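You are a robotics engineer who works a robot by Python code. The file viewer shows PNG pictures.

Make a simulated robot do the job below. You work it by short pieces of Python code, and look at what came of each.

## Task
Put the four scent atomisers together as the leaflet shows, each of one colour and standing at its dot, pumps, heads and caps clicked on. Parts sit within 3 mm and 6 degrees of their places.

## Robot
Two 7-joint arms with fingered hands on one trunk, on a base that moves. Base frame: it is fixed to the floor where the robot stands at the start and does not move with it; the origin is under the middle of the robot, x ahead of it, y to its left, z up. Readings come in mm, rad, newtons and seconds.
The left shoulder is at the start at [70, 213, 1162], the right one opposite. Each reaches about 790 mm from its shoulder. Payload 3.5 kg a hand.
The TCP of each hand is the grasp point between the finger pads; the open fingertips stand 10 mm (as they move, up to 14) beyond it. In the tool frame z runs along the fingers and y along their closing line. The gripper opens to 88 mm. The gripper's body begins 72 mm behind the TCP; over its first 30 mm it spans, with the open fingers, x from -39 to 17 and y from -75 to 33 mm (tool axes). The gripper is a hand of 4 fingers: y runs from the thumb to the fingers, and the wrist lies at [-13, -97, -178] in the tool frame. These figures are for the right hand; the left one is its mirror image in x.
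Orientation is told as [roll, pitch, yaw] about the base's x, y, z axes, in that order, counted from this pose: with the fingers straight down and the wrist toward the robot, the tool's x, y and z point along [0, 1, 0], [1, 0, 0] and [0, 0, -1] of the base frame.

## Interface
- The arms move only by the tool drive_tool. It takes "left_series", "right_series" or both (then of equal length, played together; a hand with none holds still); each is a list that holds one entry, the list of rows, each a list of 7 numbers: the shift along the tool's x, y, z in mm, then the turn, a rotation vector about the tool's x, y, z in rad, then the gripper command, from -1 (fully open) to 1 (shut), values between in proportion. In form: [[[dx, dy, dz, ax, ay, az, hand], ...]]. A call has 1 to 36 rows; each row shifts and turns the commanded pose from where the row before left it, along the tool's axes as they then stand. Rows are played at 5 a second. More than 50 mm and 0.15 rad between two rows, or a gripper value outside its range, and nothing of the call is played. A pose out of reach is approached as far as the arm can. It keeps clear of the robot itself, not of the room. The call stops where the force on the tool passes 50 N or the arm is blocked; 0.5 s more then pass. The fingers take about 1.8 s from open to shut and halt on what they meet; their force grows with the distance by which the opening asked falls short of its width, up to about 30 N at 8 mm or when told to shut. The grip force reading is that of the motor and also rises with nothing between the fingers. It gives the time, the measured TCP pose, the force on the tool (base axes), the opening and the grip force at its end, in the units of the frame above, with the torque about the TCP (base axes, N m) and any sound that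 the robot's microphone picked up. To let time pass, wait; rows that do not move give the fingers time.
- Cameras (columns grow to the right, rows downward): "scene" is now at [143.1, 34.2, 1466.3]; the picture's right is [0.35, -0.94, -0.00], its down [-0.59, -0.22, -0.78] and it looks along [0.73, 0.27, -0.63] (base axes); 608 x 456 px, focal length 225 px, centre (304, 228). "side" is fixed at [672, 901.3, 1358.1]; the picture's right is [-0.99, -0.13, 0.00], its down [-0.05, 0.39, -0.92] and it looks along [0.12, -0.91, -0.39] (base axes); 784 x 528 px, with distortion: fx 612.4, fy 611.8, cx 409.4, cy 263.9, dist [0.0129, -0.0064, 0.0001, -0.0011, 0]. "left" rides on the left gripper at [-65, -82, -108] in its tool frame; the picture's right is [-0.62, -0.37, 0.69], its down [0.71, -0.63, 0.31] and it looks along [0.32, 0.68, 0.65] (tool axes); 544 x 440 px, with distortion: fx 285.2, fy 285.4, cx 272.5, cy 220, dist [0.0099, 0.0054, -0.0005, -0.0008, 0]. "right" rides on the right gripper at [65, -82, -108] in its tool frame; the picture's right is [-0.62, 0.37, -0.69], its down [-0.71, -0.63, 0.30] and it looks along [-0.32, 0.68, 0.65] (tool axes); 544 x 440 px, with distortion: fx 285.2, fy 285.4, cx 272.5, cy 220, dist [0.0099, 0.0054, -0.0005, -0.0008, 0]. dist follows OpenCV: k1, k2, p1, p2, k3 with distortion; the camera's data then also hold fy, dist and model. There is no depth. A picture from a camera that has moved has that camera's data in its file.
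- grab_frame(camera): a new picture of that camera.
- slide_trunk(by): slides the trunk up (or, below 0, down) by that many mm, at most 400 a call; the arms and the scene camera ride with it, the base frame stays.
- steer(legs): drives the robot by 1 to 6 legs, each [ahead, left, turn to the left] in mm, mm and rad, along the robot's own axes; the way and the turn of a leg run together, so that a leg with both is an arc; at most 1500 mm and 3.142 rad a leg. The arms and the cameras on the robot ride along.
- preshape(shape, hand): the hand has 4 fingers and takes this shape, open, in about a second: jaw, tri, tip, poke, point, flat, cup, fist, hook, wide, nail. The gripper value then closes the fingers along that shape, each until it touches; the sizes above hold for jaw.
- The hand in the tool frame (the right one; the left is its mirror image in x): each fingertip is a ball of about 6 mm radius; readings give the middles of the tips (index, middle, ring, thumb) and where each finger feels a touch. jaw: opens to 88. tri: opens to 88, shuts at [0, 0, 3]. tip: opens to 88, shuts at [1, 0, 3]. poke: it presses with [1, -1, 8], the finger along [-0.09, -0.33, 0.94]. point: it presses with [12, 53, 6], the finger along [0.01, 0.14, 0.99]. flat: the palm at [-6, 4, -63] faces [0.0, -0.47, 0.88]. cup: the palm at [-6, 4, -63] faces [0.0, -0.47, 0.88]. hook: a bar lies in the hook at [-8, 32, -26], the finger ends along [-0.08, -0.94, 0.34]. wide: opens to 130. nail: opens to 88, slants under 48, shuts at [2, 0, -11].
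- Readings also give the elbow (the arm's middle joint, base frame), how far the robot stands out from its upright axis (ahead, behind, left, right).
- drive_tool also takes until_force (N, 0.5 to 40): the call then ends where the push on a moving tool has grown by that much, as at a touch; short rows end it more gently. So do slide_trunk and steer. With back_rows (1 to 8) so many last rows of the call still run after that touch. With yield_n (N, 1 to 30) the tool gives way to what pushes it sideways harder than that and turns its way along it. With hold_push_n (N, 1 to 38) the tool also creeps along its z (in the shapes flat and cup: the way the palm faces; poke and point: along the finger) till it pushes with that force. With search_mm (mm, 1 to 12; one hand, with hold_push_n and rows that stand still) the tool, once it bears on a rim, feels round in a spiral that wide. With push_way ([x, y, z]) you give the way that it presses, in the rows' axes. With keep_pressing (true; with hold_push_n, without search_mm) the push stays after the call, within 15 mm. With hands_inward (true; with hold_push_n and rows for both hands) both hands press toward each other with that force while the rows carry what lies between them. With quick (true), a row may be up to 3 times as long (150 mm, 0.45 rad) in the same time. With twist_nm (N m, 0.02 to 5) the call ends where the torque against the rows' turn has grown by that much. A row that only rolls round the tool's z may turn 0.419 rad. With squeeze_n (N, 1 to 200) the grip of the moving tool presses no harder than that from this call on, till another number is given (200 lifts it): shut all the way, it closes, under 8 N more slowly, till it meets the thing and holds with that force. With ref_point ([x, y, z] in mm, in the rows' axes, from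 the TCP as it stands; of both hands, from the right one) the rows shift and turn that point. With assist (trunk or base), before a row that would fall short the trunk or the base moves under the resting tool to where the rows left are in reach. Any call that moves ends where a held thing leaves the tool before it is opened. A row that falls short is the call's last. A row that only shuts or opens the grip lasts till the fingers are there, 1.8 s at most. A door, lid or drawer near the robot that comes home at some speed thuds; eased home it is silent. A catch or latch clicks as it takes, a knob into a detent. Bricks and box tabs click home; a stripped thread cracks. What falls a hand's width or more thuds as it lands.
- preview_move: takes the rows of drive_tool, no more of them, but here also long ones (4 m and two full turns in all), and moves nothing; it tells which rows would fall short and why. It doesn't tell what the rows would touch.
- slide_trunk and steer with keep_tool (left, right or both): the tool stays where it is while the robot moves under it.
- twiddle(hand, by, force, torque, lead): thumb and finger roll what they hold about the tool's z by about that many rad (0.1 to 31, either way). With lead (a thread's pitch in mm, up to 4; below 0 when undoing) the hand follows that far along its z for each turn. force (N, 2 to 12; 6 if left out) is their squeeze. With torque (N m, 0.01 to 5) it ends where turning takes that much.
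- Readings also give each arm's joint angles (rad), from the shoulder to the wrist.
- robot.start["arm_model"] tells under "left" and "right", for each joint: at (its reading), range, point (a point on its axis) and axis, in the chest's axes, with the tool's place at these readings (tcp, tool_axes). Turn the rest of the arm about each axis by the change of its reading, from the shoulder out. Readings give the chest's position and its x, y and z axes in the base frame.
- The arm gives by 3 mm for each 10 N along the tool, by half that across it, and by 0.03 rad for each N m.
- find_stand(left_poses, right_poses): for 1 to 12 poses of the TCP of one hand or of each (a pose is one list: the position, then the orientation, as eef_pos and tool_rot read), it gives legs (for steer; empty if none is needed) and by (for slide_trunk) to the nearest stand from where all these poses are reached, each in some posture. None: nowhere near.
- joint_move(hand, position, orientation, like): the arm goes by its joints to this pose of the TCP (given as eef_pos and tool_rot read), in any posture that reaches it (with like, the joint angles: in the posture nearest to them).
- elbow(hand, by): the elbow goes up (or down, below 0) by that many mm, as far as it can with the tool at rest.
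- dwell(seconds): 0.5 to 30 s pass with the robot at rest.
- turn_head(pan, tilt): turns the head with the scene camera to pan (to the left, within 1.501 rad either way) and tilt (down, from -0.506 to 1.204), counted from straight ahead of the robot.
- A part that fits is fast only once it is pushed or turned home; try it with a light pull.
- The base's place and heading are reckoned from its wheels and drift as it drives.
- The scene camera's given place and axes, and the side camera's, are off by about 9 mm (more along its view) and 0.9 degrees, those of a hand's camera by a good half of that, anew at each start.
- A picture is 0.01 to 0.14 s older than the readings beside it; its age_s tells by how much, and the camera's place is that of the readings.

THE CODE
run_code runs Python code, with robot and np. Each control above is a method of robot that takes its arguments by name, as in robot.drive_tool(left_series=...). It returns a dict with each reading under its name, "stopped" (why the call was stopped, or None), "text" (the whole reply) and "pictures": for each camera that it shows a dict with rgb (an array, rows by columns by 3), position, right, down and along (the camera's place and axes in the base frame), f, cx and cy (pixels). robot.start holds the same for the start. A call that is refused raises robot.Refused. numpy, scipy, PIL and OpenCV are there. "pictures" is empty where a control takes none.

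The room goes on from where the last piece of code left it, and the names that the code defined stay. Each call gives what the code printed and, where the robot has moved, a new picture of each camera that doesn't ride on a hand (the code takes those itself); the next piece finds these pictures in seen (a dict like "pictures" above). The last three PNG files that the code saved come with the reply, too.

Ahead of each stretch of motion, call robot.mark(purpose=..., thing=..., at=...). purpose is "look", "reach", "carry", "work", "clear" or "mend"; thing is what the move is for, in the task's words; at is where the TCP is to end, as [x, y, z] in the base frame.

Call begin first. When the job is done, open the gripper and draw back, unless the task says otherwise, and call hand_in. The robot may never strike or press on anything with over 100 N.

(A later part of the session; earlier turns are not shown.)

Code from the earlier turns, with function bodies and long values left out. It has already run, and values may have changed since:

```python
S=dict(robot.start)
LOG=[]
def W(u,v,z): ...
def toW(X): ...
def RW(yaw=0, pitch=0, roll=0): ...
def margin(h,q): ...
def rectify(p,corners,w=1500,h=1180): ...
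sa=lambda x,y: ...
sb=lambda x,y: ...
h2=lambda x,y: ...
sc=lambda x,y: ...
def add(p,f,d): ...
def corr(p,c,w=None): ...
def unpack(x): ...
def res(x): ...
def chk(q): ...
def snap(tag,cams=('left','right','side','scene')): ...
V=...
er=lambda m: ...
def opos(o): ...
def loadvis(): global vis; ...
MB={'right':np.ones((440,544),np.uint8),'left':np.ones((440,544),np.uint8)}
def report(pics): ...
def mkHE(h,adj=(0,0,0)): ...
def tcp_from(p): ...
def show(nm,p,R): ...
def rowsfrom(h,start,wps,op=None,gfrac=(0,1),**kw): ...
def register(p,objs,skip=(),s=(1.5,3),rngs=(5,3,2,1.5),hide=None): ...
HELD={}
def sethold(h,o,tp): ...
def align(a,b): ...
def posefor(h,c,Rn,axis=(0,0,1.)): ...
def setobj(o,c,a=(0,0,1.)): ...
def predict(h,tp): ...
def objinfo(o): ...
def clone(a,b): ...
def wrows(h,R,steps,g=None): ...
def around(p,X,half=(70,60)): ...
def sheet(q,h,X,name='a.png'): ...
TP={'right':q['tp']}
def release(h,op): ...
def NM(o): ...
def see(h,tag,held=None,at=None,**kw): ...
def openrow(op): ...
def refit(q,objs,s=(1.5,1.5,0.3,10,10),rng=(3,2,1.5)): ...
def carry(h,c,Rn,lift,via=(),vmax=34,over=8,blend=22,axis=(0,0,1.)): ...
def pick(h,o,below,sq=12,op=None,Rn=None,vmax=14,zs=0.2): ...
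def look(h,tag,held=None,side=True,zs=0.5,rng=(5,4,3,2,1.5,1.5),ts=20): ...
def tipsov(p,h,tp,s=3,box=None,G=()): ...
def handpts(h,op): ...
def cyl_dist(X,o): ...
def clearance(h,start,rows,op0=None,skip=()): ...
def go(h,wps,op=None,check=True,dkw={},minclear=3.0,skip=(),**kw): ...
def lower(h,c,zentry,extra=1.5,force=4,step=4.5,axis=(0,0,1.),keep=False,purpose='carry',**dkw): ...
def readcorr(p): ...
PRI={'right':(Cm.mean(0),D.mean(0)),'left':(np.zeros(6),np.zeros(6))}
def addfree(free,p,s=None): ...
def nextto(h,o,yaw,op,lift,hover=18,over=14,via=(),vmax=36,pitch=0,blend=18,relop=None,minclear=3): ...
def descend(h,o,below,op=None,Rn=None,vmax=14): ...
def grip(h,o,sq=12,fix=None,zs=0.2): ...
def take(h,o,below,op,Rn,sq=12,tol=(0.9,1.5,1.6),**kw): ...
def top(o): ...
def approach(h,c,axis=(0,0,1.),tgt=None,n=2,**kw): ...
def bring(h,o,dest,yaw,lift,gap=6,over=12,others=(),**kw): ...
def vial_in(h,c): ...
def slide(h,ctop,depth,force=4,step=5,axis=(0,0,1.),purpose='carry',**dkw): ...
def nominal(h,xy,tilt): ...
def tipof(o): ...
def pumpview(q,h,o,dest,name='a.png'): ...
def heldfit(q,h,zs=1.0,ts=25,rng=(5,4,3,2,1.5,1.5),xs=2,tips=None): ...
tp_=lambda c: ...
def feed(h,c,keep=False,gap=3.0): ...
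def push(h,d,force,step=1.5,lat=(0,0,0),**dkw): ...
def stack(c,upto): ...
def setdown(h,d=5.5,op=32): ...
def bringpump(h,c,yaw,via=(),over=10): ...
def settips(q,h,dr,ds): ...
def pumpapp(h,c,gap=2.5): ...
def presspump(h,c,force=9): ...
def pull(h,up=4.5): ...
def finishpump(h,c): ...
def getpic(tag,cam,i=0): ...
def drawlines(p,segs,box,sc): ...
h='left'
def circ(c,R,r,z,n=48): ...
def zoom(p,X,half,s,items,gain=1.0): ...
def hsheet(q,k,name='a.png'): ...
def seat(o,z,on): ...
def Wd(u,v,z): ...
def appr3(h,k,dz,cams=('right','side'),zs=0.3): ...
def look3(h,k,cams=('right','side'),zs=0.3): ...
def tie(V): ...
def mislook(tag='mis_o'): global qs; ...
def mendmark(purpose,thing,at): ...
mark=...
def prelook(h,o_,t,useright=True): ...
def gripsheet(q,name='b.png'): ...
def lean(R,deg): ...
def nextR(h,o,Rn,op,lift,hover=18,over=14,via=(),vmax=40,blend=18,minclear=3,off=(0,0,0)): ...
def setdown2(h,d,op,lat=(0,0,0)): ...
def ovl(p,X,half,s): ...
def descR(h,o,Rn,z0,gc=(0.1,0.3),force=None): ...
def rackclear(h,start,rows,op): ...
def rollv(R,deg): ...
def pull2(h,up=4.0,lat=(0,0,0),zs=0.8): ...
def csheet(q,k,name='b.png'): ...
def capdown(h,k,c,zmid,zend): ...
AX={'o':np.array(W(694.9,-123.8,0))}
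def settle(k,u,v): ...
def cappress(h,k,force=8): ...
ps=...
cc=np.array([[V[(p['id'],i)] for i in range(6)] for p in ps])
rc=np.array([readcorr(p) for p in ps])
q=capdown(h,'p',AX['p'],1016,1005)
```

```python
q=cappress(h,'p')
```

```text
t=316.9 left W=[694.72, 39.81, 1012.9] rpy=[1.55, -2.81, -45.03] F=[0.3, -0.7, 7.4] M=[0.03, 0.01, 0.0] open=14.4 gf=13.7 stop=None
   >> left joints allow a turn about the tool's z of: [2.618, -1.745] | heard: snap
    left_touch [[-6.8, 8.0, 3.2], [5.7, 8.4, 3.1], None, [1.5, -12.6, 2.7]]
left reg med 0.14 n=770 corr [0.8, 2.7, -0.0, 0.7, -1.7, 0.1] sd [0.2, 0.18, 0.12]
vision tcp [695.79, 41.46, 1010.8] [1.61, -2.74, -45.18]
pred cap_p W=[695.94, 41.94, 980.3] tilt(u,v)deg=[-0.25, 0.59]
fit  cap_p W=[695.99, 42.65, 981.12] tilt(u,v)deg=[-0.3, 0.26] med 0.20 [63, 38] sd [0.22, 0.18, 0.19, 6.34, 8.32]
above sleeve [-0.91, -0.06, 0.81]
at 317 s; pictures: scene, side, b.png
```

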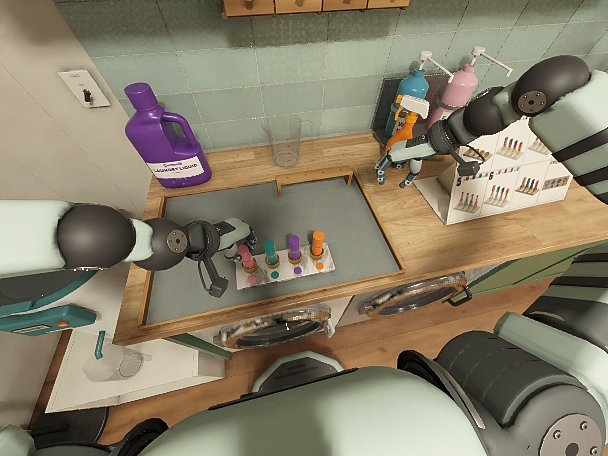

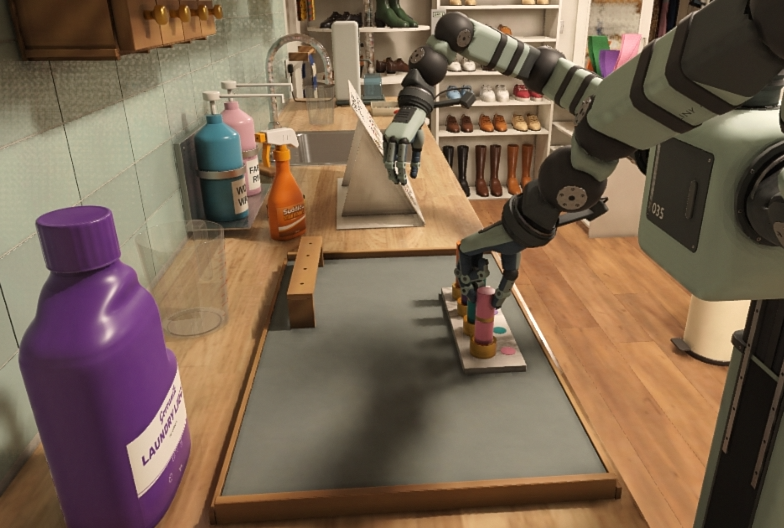

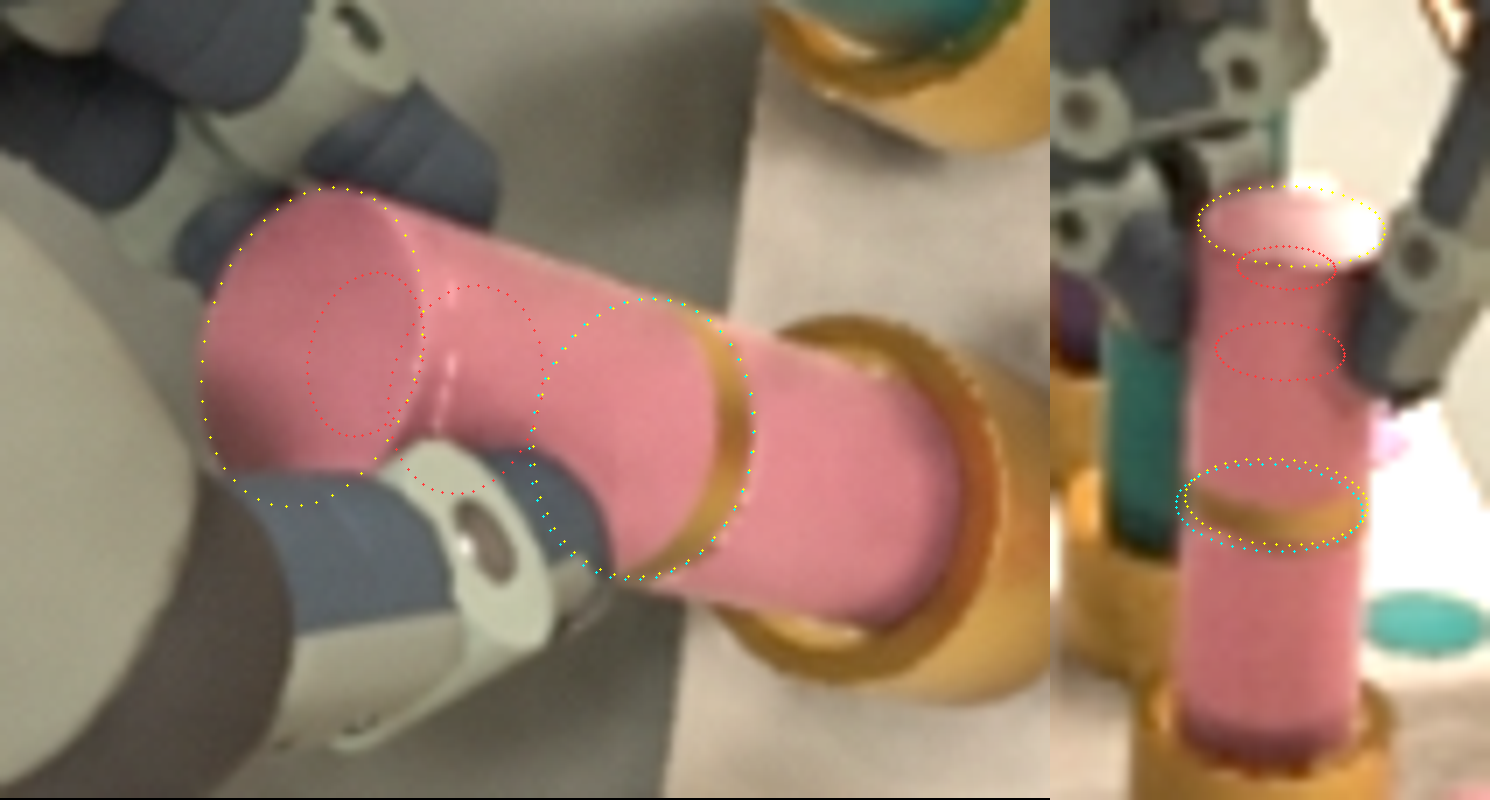

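```python
import inspect
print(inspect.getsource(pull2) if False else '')
h='left'
sethold(h,'cap_p',TP[h]);HELD[h]['c'][2]+=0.8
q=pull2(h,4.0,Wd(0.5,0,0))
csheet(q,'p','c.png')
```

```text
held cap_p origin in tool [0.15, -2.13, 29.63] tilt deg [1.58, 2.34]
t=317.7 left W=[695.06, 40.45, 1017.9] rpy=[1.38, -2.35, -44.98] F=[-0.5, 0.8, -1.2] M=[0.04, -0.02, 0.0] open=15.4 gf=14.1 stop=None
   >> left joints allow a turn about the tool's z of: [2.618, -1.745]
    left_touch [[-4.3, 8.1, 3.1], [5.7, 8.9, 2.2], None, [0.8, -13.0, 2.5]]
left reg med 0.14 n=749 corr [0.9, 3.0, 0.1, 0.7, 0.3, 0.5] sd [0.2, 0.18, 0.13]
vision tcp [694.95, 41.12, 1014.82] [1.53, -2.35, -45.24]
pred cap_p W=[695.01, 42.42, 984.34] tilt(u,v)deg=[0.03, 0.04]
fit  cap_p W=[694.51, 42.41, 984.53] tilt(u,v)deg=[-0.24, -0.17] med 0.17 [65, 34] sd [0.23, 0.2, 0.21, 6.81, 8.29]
at 318 s; pictures: scene, side, b.png, c.png
```

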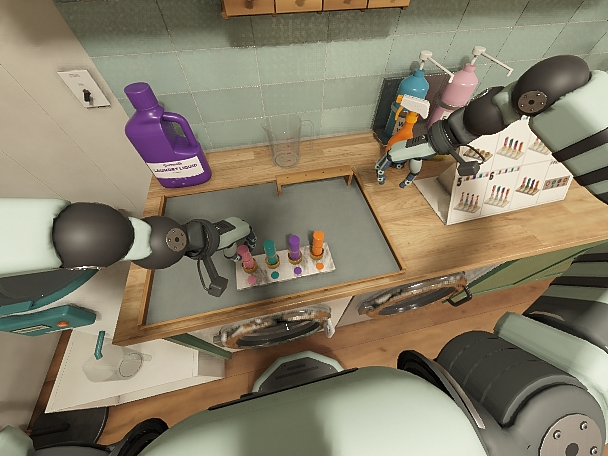

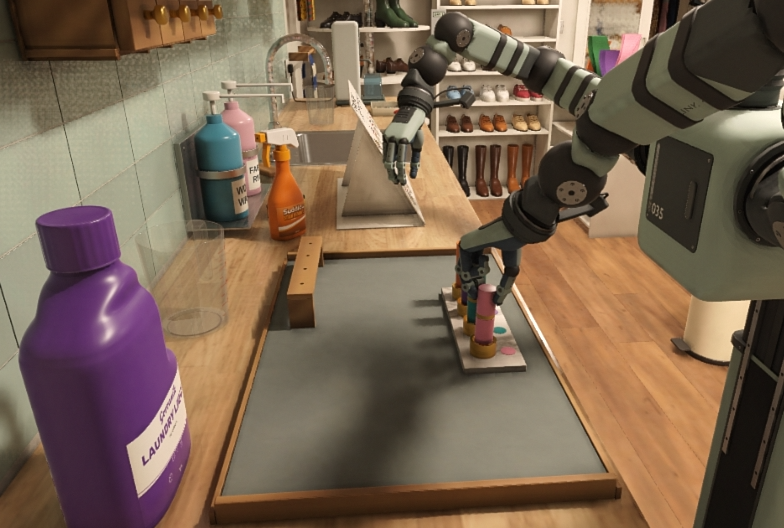

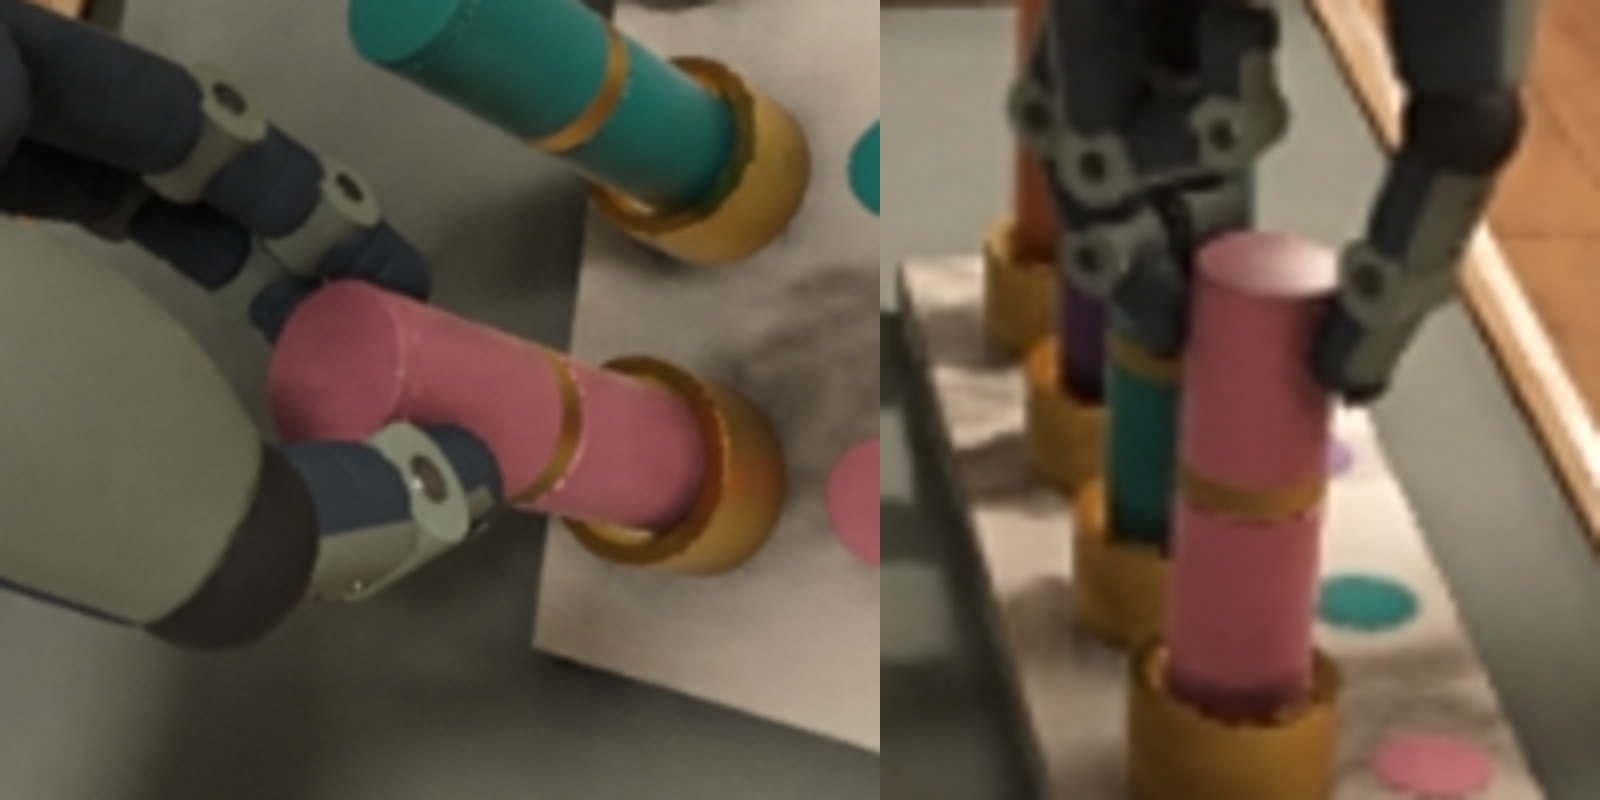

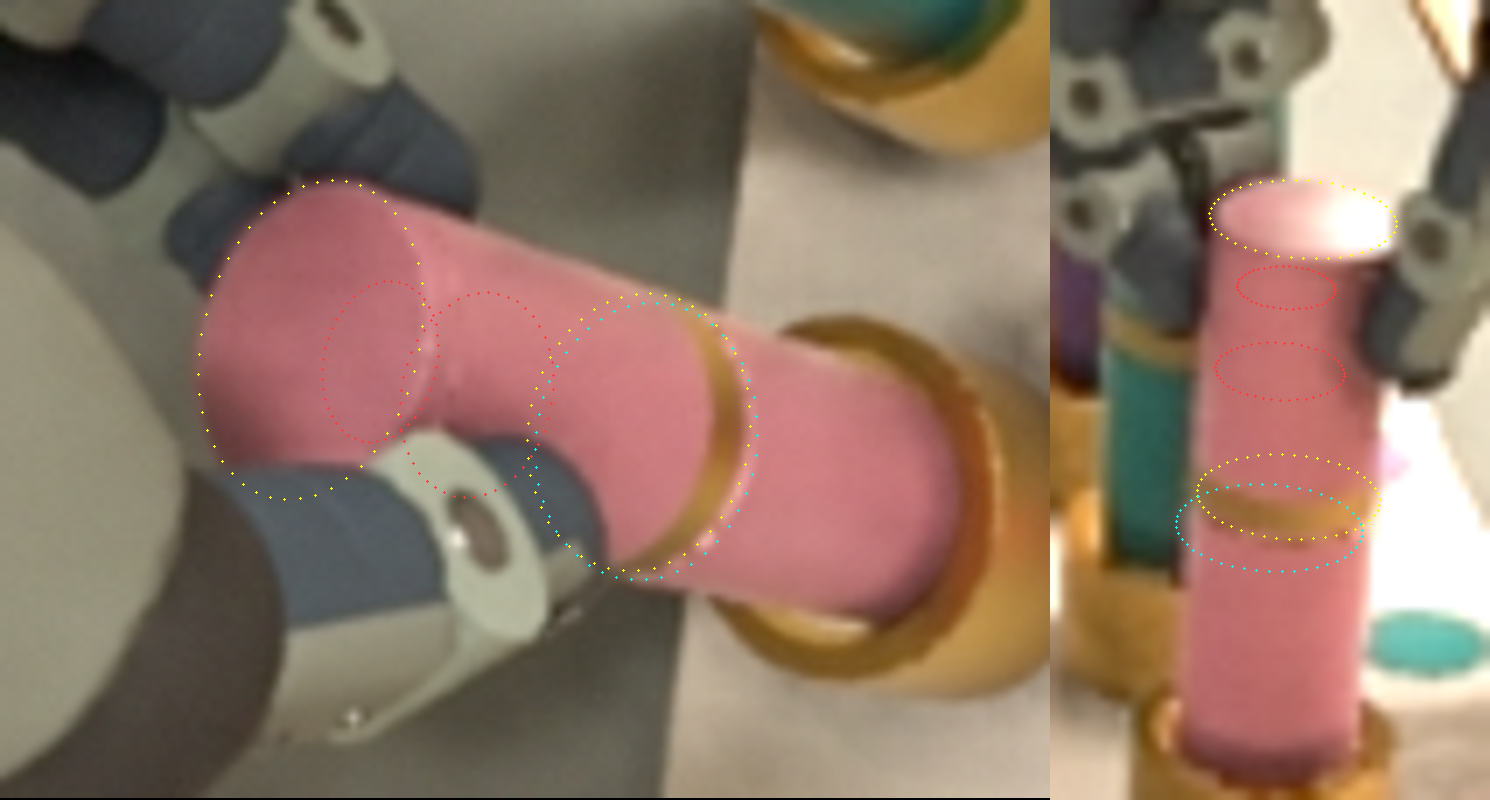

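```python
r=setdown2(h,5.0,36,lat=Wd(1.7,0.6,0))
settle('p',696.6,43.1)
q=see(h,'fin1')
try:
    refit(q,['cap_p'])
except Exception as e: print('refit',e)
csheet(q,'p','c.png')
```

```text
t=318.4 left W=[696.99, 41.25, 1012.3] rpy=[1.43, -2.46, -45.09] F=[0.2, 0.3, 0.4] M=[-0.01, 0.02, -0.01] open=15.4 gf=13.9 stop=None
   >> left joints allow a turn about the tool's z of: [2.618, -1.745]
    left_touch [[-5.4, 8.0, 3.3], [5.2, 8.9, 3.3], None, [-0.4, -12.7, 2.6]]
t=320.1 left W=[696.89, 41.27, 1012.1] rpy=[1.43, -2.46, -45.09] F=[0.6, 0.3, -0.6] M=[0.02, -0.02, 0.01] open=36.5 gf=0.0 stop=None
   >> left joints allow a turn about the tool's z of: [2.618, -1.745]
left reg med 0.16 n=832 corr [-0.1, 2.3, -1.0, 1.9, -2.8, 2.4] sd [0.19, 0.17, 0.12]
vision tcp [697.37, 41.8, 1010.94] [1.54, -2.59, -45.21]
refit cap_p W=[697.17, 42.28, 981.02] tilt(u,v)deg=[0.39, 0.06] [77, 50]
at 320 s; pictures: scene, side, c.png
```

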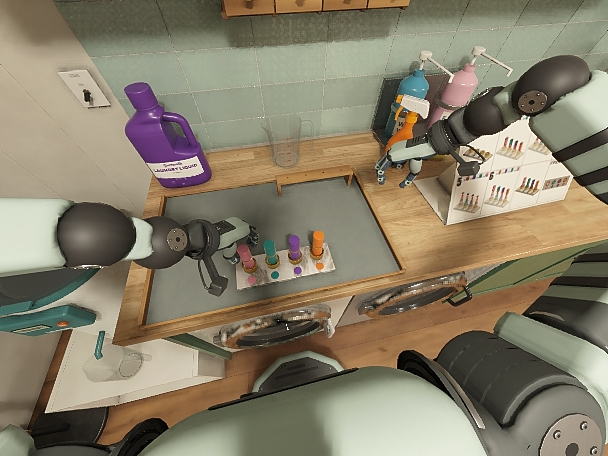

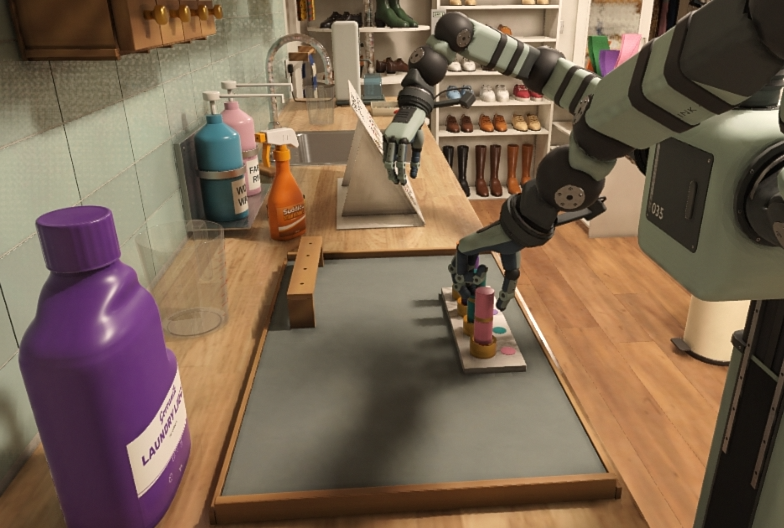

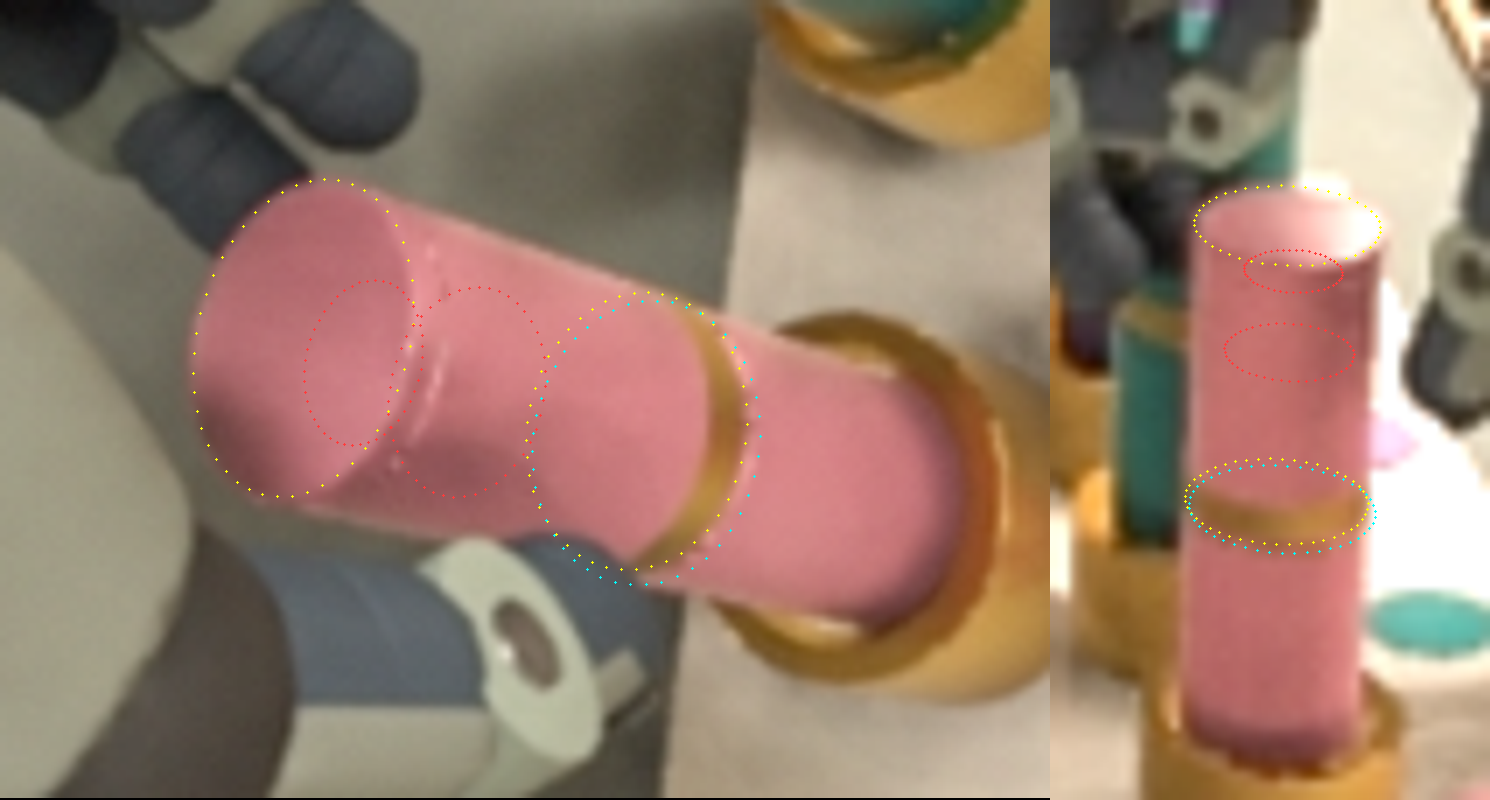

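```python
tgt=W(715,190,1085)
mark('clear','pink atomiser',tgt)
r=go(h,[(TP[h][0]+np.array([0,0,55.0]),None),(tgt,None)],op=80)
ql=see('left','fin2')
qr=see('right','fin2')
```

```text
clear [(8.3, 'cap_p', 1), (12.5, 'pump_p', 1), (12.7, 'head_p', 1), (14.3, 'cap_t', 1)]
t=322.1 left W=[712.16, 190.68, 1085.6] rpy=[1.66, -2.41, -45.09] F=[-0.1, 0.4, 0.3] M=[0.01, 0.01, 0.0] open=80.2 gf=0.2 stop=None
   >> left joints allow a turn about the tool's z of: [2.618, -4.538]
left reg med 0.17 n=386 corr [0.1, 1.9, 0.5, 2.8, 0.1, 0.3] sd [0.34, 0.36, 0.41]
vision tcp [714.69, 191.77, 1084.76] [1.61, -2.48, -45.33]
right reg med 0.15 n=201 corr [0.3, -0.2, 0.4, 0.3, -0.3, 1.2] sd [0.36, 0.39, 0.5]
vision tcp [769.04, -318.58, 1075.11] [0.01, -0.24, 54.85]
at 322 s; pictures: scene, side
```

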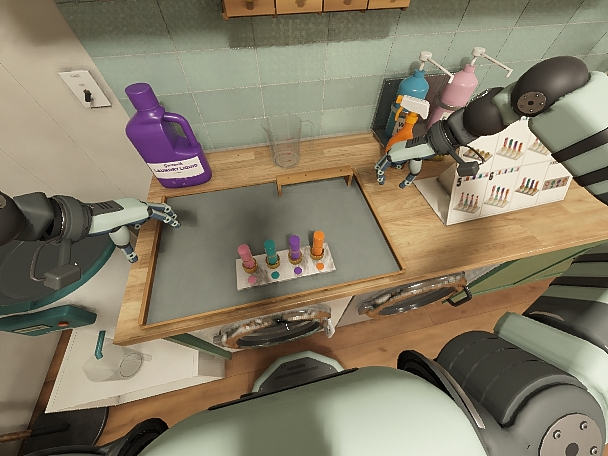

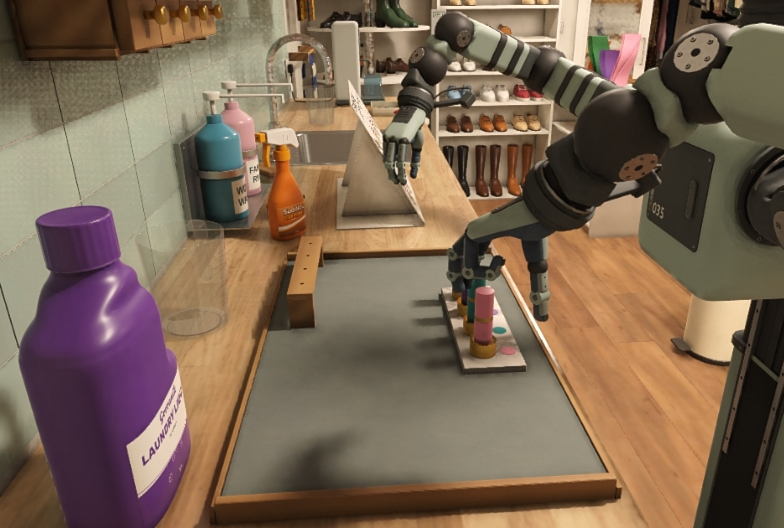

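```python
from PIL import Image
import cv2
for nm,qq in (('left',ql),('right',qr)):
    print(nm)
    for k in 'oput':
        pass
print([k for k in S.keys()] if isinstance(S,dict) else type(S))
def grab(c):
    r=robot.grab_frame(camera=c)
    return r['pictures'][c]
P={c:grab(c) for c in ('left','right','scene','side')}
ims=[]
for c in ('left','right'):
    ims.append(cv2.resize(P[c]['rgb'],None,fx=1.6,fy=1.6,interpolation=cv2.INTER_CUBIC))
Image.fromarray(np.hstack(ims)).save('a.png')
sc=P['scene']['rgb'][215:305,220:350]
Image.fromarray(cv2.resize(sc,None,fx=9,fy=9,interpolation=cv2.INTER_CUBIC)).save('b.png')
```

```text
left
right
['stopped', 'text', 'time', 'left_eef_pos', 'left_tool_rot', 'left_ft_force', 'left_moment', 'left_opening', 'left_grasp_force', 'left_shape', 'left_fingertips', 'left_joint angles', 'left_elbow', 'right_eef_pos', 'right_tool_rot', 'right_ft_force', 'right_moment', 'right_opening', 'right_grasp_force', 'right_shape', 'right_fingertips', 'right_joint angles', 'right_elbow', 'trunk travel left (down, up)', 'robot x, y, heading', 'stands out', 'chest position', 'chest axes', 'head pan, tilt', 'pictures', 'arm_model', "right joints allow a turn about the tool's z of", 'left_mean force', 'right_mean force', 'right_touch', 'stopped in row 8 (right hand)', 'stopped in row 12 (right hand)', 'heard', 'stopped in row 2 (right hand)', "left joints allow a turn about the tool's z of", 'left_touch', 'stopped in row 5 (left hand)', 'stopped in row 4 (left hand)', 'stopped in row 2 (left hand)', 'stopped in row 10 (left hand)']
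at 322 s; pictures: a.png, b.png
```

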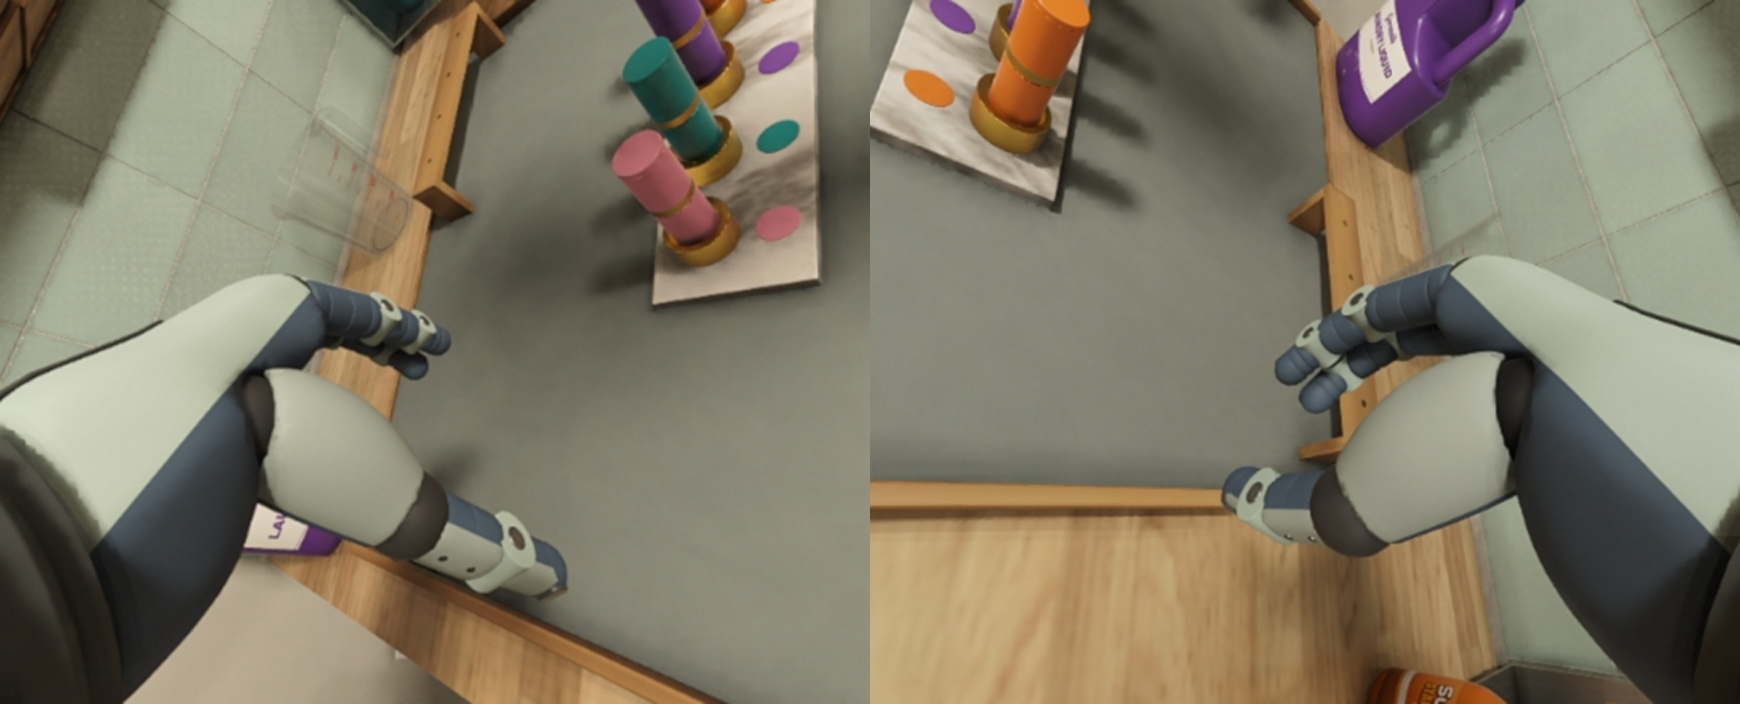

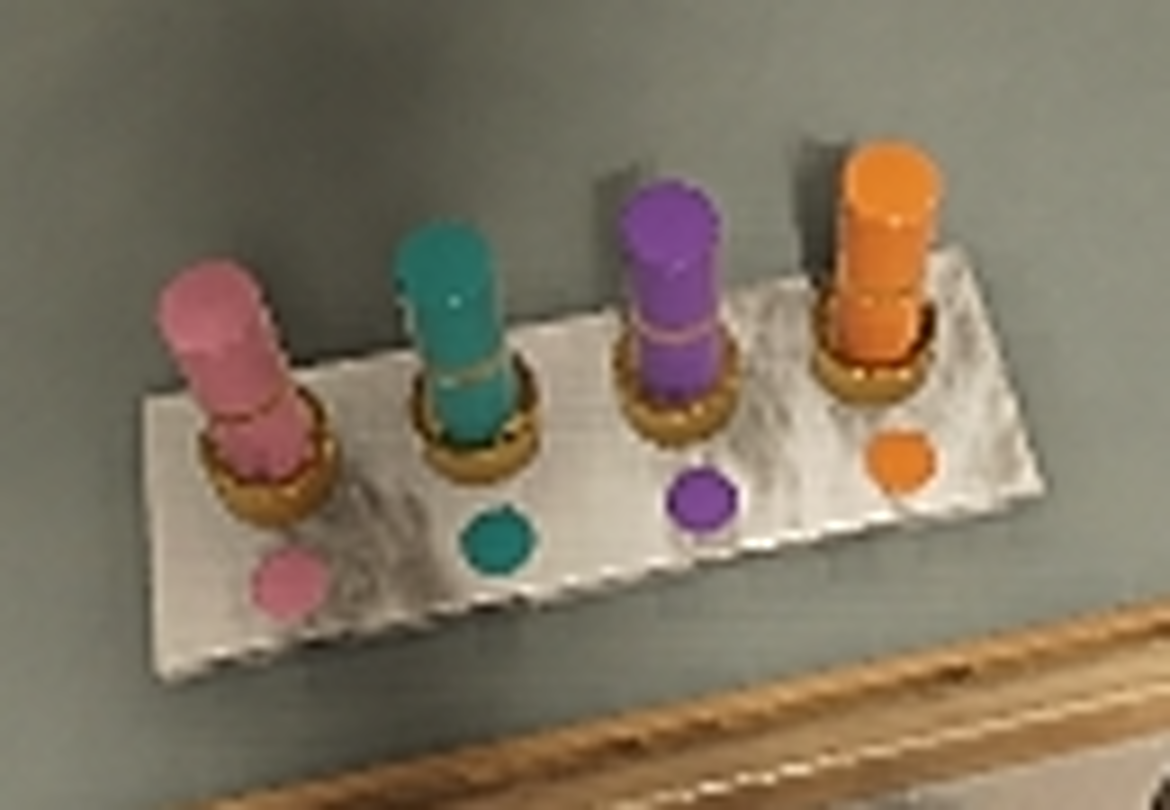

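```python
import inspect
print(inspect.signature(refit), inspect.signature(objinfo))
names=[k for k in globals() if k.isupper()]
print(names)
for qq,obs in ((ql,['cap_p','cap_t','cap_u']),(qr,['cap_o'])):
    for o in obs:
        try: refit(qq,[o])
        except Exception as e: print(o,'err',repr(e))
```

```text
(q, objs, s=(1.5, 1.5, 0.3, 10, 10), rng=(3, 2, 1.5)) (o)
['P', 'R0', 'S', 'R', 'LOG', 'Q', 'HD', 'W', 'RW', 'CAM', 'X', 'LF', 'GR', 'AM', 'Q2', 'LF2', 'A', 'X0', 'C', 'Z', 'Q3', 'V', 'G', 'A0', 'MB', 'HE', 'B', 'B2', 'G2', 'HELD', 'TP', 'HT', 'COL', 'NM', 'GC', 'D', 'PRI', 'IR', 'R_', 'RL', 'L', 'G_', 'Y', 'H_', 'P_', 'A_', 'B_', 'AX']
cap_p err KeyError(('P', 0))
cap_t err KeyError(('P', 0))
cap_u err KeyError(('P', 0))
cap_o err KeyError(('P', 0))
at 322 s; pictures: none, as the robot has not moved
```

```python
import traceback
try: refit(ql,['cap_p'])
except Exception: traceback.print_exc()
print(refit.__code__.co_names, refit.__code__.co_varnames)
print(type(ql), ql if not isinstance(ql,dict) else list(ql.keys()), type(q), q if not isinstance(q,dict) else list(q.keys()))
```

```text
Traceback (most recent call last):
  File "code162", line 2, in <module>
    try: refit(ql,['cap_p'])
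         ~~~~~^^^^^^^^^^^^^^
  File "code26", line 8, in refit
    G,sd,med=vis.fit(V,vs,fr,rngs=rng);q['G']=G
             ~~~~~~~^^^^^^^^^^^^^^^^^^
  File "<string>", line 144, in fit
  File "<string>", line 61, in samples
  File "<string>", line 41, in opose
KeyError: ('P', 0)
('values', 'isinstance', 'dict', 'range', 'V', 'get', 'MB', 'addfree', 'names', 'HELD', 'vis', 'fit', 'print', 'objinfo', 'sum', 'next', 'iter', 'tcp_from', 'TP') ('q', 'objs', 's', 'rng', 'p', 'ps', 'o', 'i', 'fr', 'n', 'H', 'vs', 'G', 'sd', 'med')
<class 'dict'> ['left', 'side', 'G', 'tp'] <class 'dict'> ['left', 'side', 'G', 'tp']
at 322 s; pictures: none, as the robot has not moved
```

```python
objs=sorted({k[0] for k in V.keys() if isinstance(k,tuple)}) if isinstance(V,dict) else None
print(objs)
print(type(MB), list(MB.keys()) if isinstance(MB,dict) else MB)
```

```text
['cap_o', 'cap_p', 'cap_t', 'cap_u', 'dot_o', 'dot_p', 'dot_t', 'dot_u', 'head_o', 'head_p', 'head_t', 'head_u', 'left', 'odo', 'pic0', 'pic101', 'pic103', 'pic105', 'pic107', 'pic109', 'pic111', 'pic113', 'pic115', 'pic117', 'pic119', 'pic121', 'pic123', 'pic125', 'pic127', 'pic129', 'pic13', 'pic131', 'pic133', 'pic135', 'pic137', 'pic139', 'pic141', 'pic143', 'pic145', 'pic147', 'pic149', 'pic151', 'pic153', 'pic155', 'pic157', 'pic159', 'pic16', 'pic161', 'pic163', 'pic165', 'pic167', 'pic169', 'pic17', 'pic171', 'pic173', 'pic179', 'pic181', 'pic183', 'pic185', 'pic187', 'pic189', 'pic19', 'pic191', 'pic193', 'pic195', 'pic197', 'pic199', 'pic2', 'pic201', 'pic202', 'pic204', 'pic205', 'pic207', 'pic208', 'pic21', 'pic210', 'pic212', 'pic214', 'pic215', 'pic217', 'pic218', 'pic222', 'pic223', 'pic225', 'pic227', 'pic228', 'pic23', 'pic230', 'pic232', 'pic234', 'pic236', 'pic238', 'pic240', 'pic241', 'pic243', 'pic245',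 'pic246', 'pic248', 'pic25', 'pic250', 'pic252', 'pic254', 'pic256', 'pic258', 'pic260', 'pic262', 'pic264', 'pic266', 'pic268', 'pic27', 'pic270', 'pic272', 'pic274', 'pic276', 'pic278', 'pic280', 'pic282', 'pic284', 'pic286', 'pic288', 'pic29', 'pic290', 'pic292', 'pic294', 'pic296', 'pic298', 'pic3', 'pic300', 'pic301', 'pic303', 'pic305', 'pic307', 'pic309', 'pic31', 'pic311', 'pic313', 'pic315', 'pic317', 'pic319', 'pic321', 'pic323', 'pic325', 'pic327', 'pic329', 'pic33', 'pic331', 'pic333', 'pic335', 'pic337', 'pic339', 'pic341', 'pic343', 'pic345', 'pic347', 'pic349', 'pic35', 'pic37', 'pic39', 'pic4', 'pic41', 'pic43', 'pic45', 'pic47', 'pic49', 'pic5', 'pic51', 'pic53', 'pic55', 'pic57', 'pic59', 'pic61', 'pic63', 'pic65', 'pic67', 'pic69', 'pic7', 'pic71', 'pic73', 'pic75', 'pic77', 'pic79', 'pic8', 'pic81', 'pic83', 'pic85', 'pic87', 'pic89', 'pic91', 'pic93', 'pic95', 'pic97', 'pic99', 'pump_o', 'pump_p', 'pump_t', 'pump_u', 'right', 'ring_o', 'ring_p', 'ring_t', 'ring_u', 'scene', 'side', 'sleeve_0o', 'sleeve_o', 'sleeve_p', 'sleeve_t', 'sleeve_u', 'vial_o', 'vial_p', 'vial_t', 'vial_u']
<class 'dict'> ['right', 'left']
at 322 s; pictures: none, as the robot has not moved
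```

```python
names=[f'{a}_{k}' for a in ('ring','dot','sleeve','vial','pump','head','cap') for k in 'outp']
names=[n for n in names if (n,0) in V]
for qq,obs in ((ql,['cap_p','cap_t','cap_u']),(qr,['cap_o'])):
    for o in obs:
        try: refit(qq,[o])
        except Exception as e: print(o,'err',repr(e))
for k in 'outp':
    print(objinfo('ring_'+k)); print(objinfo('cap_'+k))
```

```text
refit cap_p W=[697.25, 42.83, 981.1] tilt(u,v)deg=[0.37, -0.28] [65, 53]
refit cap_t W=[696.69, -13.72, 980.84] tilt(u,v)deg=[-0.11, 0.1] [62, 13]
refit cap_u W=[696.24, -69.69, 980.85] tilt(u,v)deg=[0.06, -0.05] [20, 0]
refit cap_o W=[695.49, -125.11, 981.11] tilt(u,v)deg=[0.35, 0.04] [48, 0]
ring_o W=[695.62, -124.51, 931.02] tilt(u,v)deg=[0.0, 0.0]
cap_o W=[695.49, -125.11, 981.11] tilt(u,v)deg=[0.35, 0.04]
ring_u W=[696.03, -68.8, 931.02] tilt(u,v)deg=[0.0, 0.0]
cap_u W=[696.24, -69.69, 980.85] tilt(u,v)deg=[0.06, -0.05]
ring_t W=[696.3, -12.88, 931.02] tilt(u,v)deg=[0.0, 0.0]
cap_t W=[696.69, -13.72, 980.84] tilt(u,v)deg=[-0.11, 0.1]
ring_p W=[696.62, 43.18, 931.02] tilt(u,v)deg=[0.0, 0.0]
cap_p W=[697.25, 42.83, 981.1] tilt(u,v)deg=[0.37, -0.28]
at 322 s; pictures: none, as the robot has not moved
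```

Request:
hand_in()

```text
Handed in.
```

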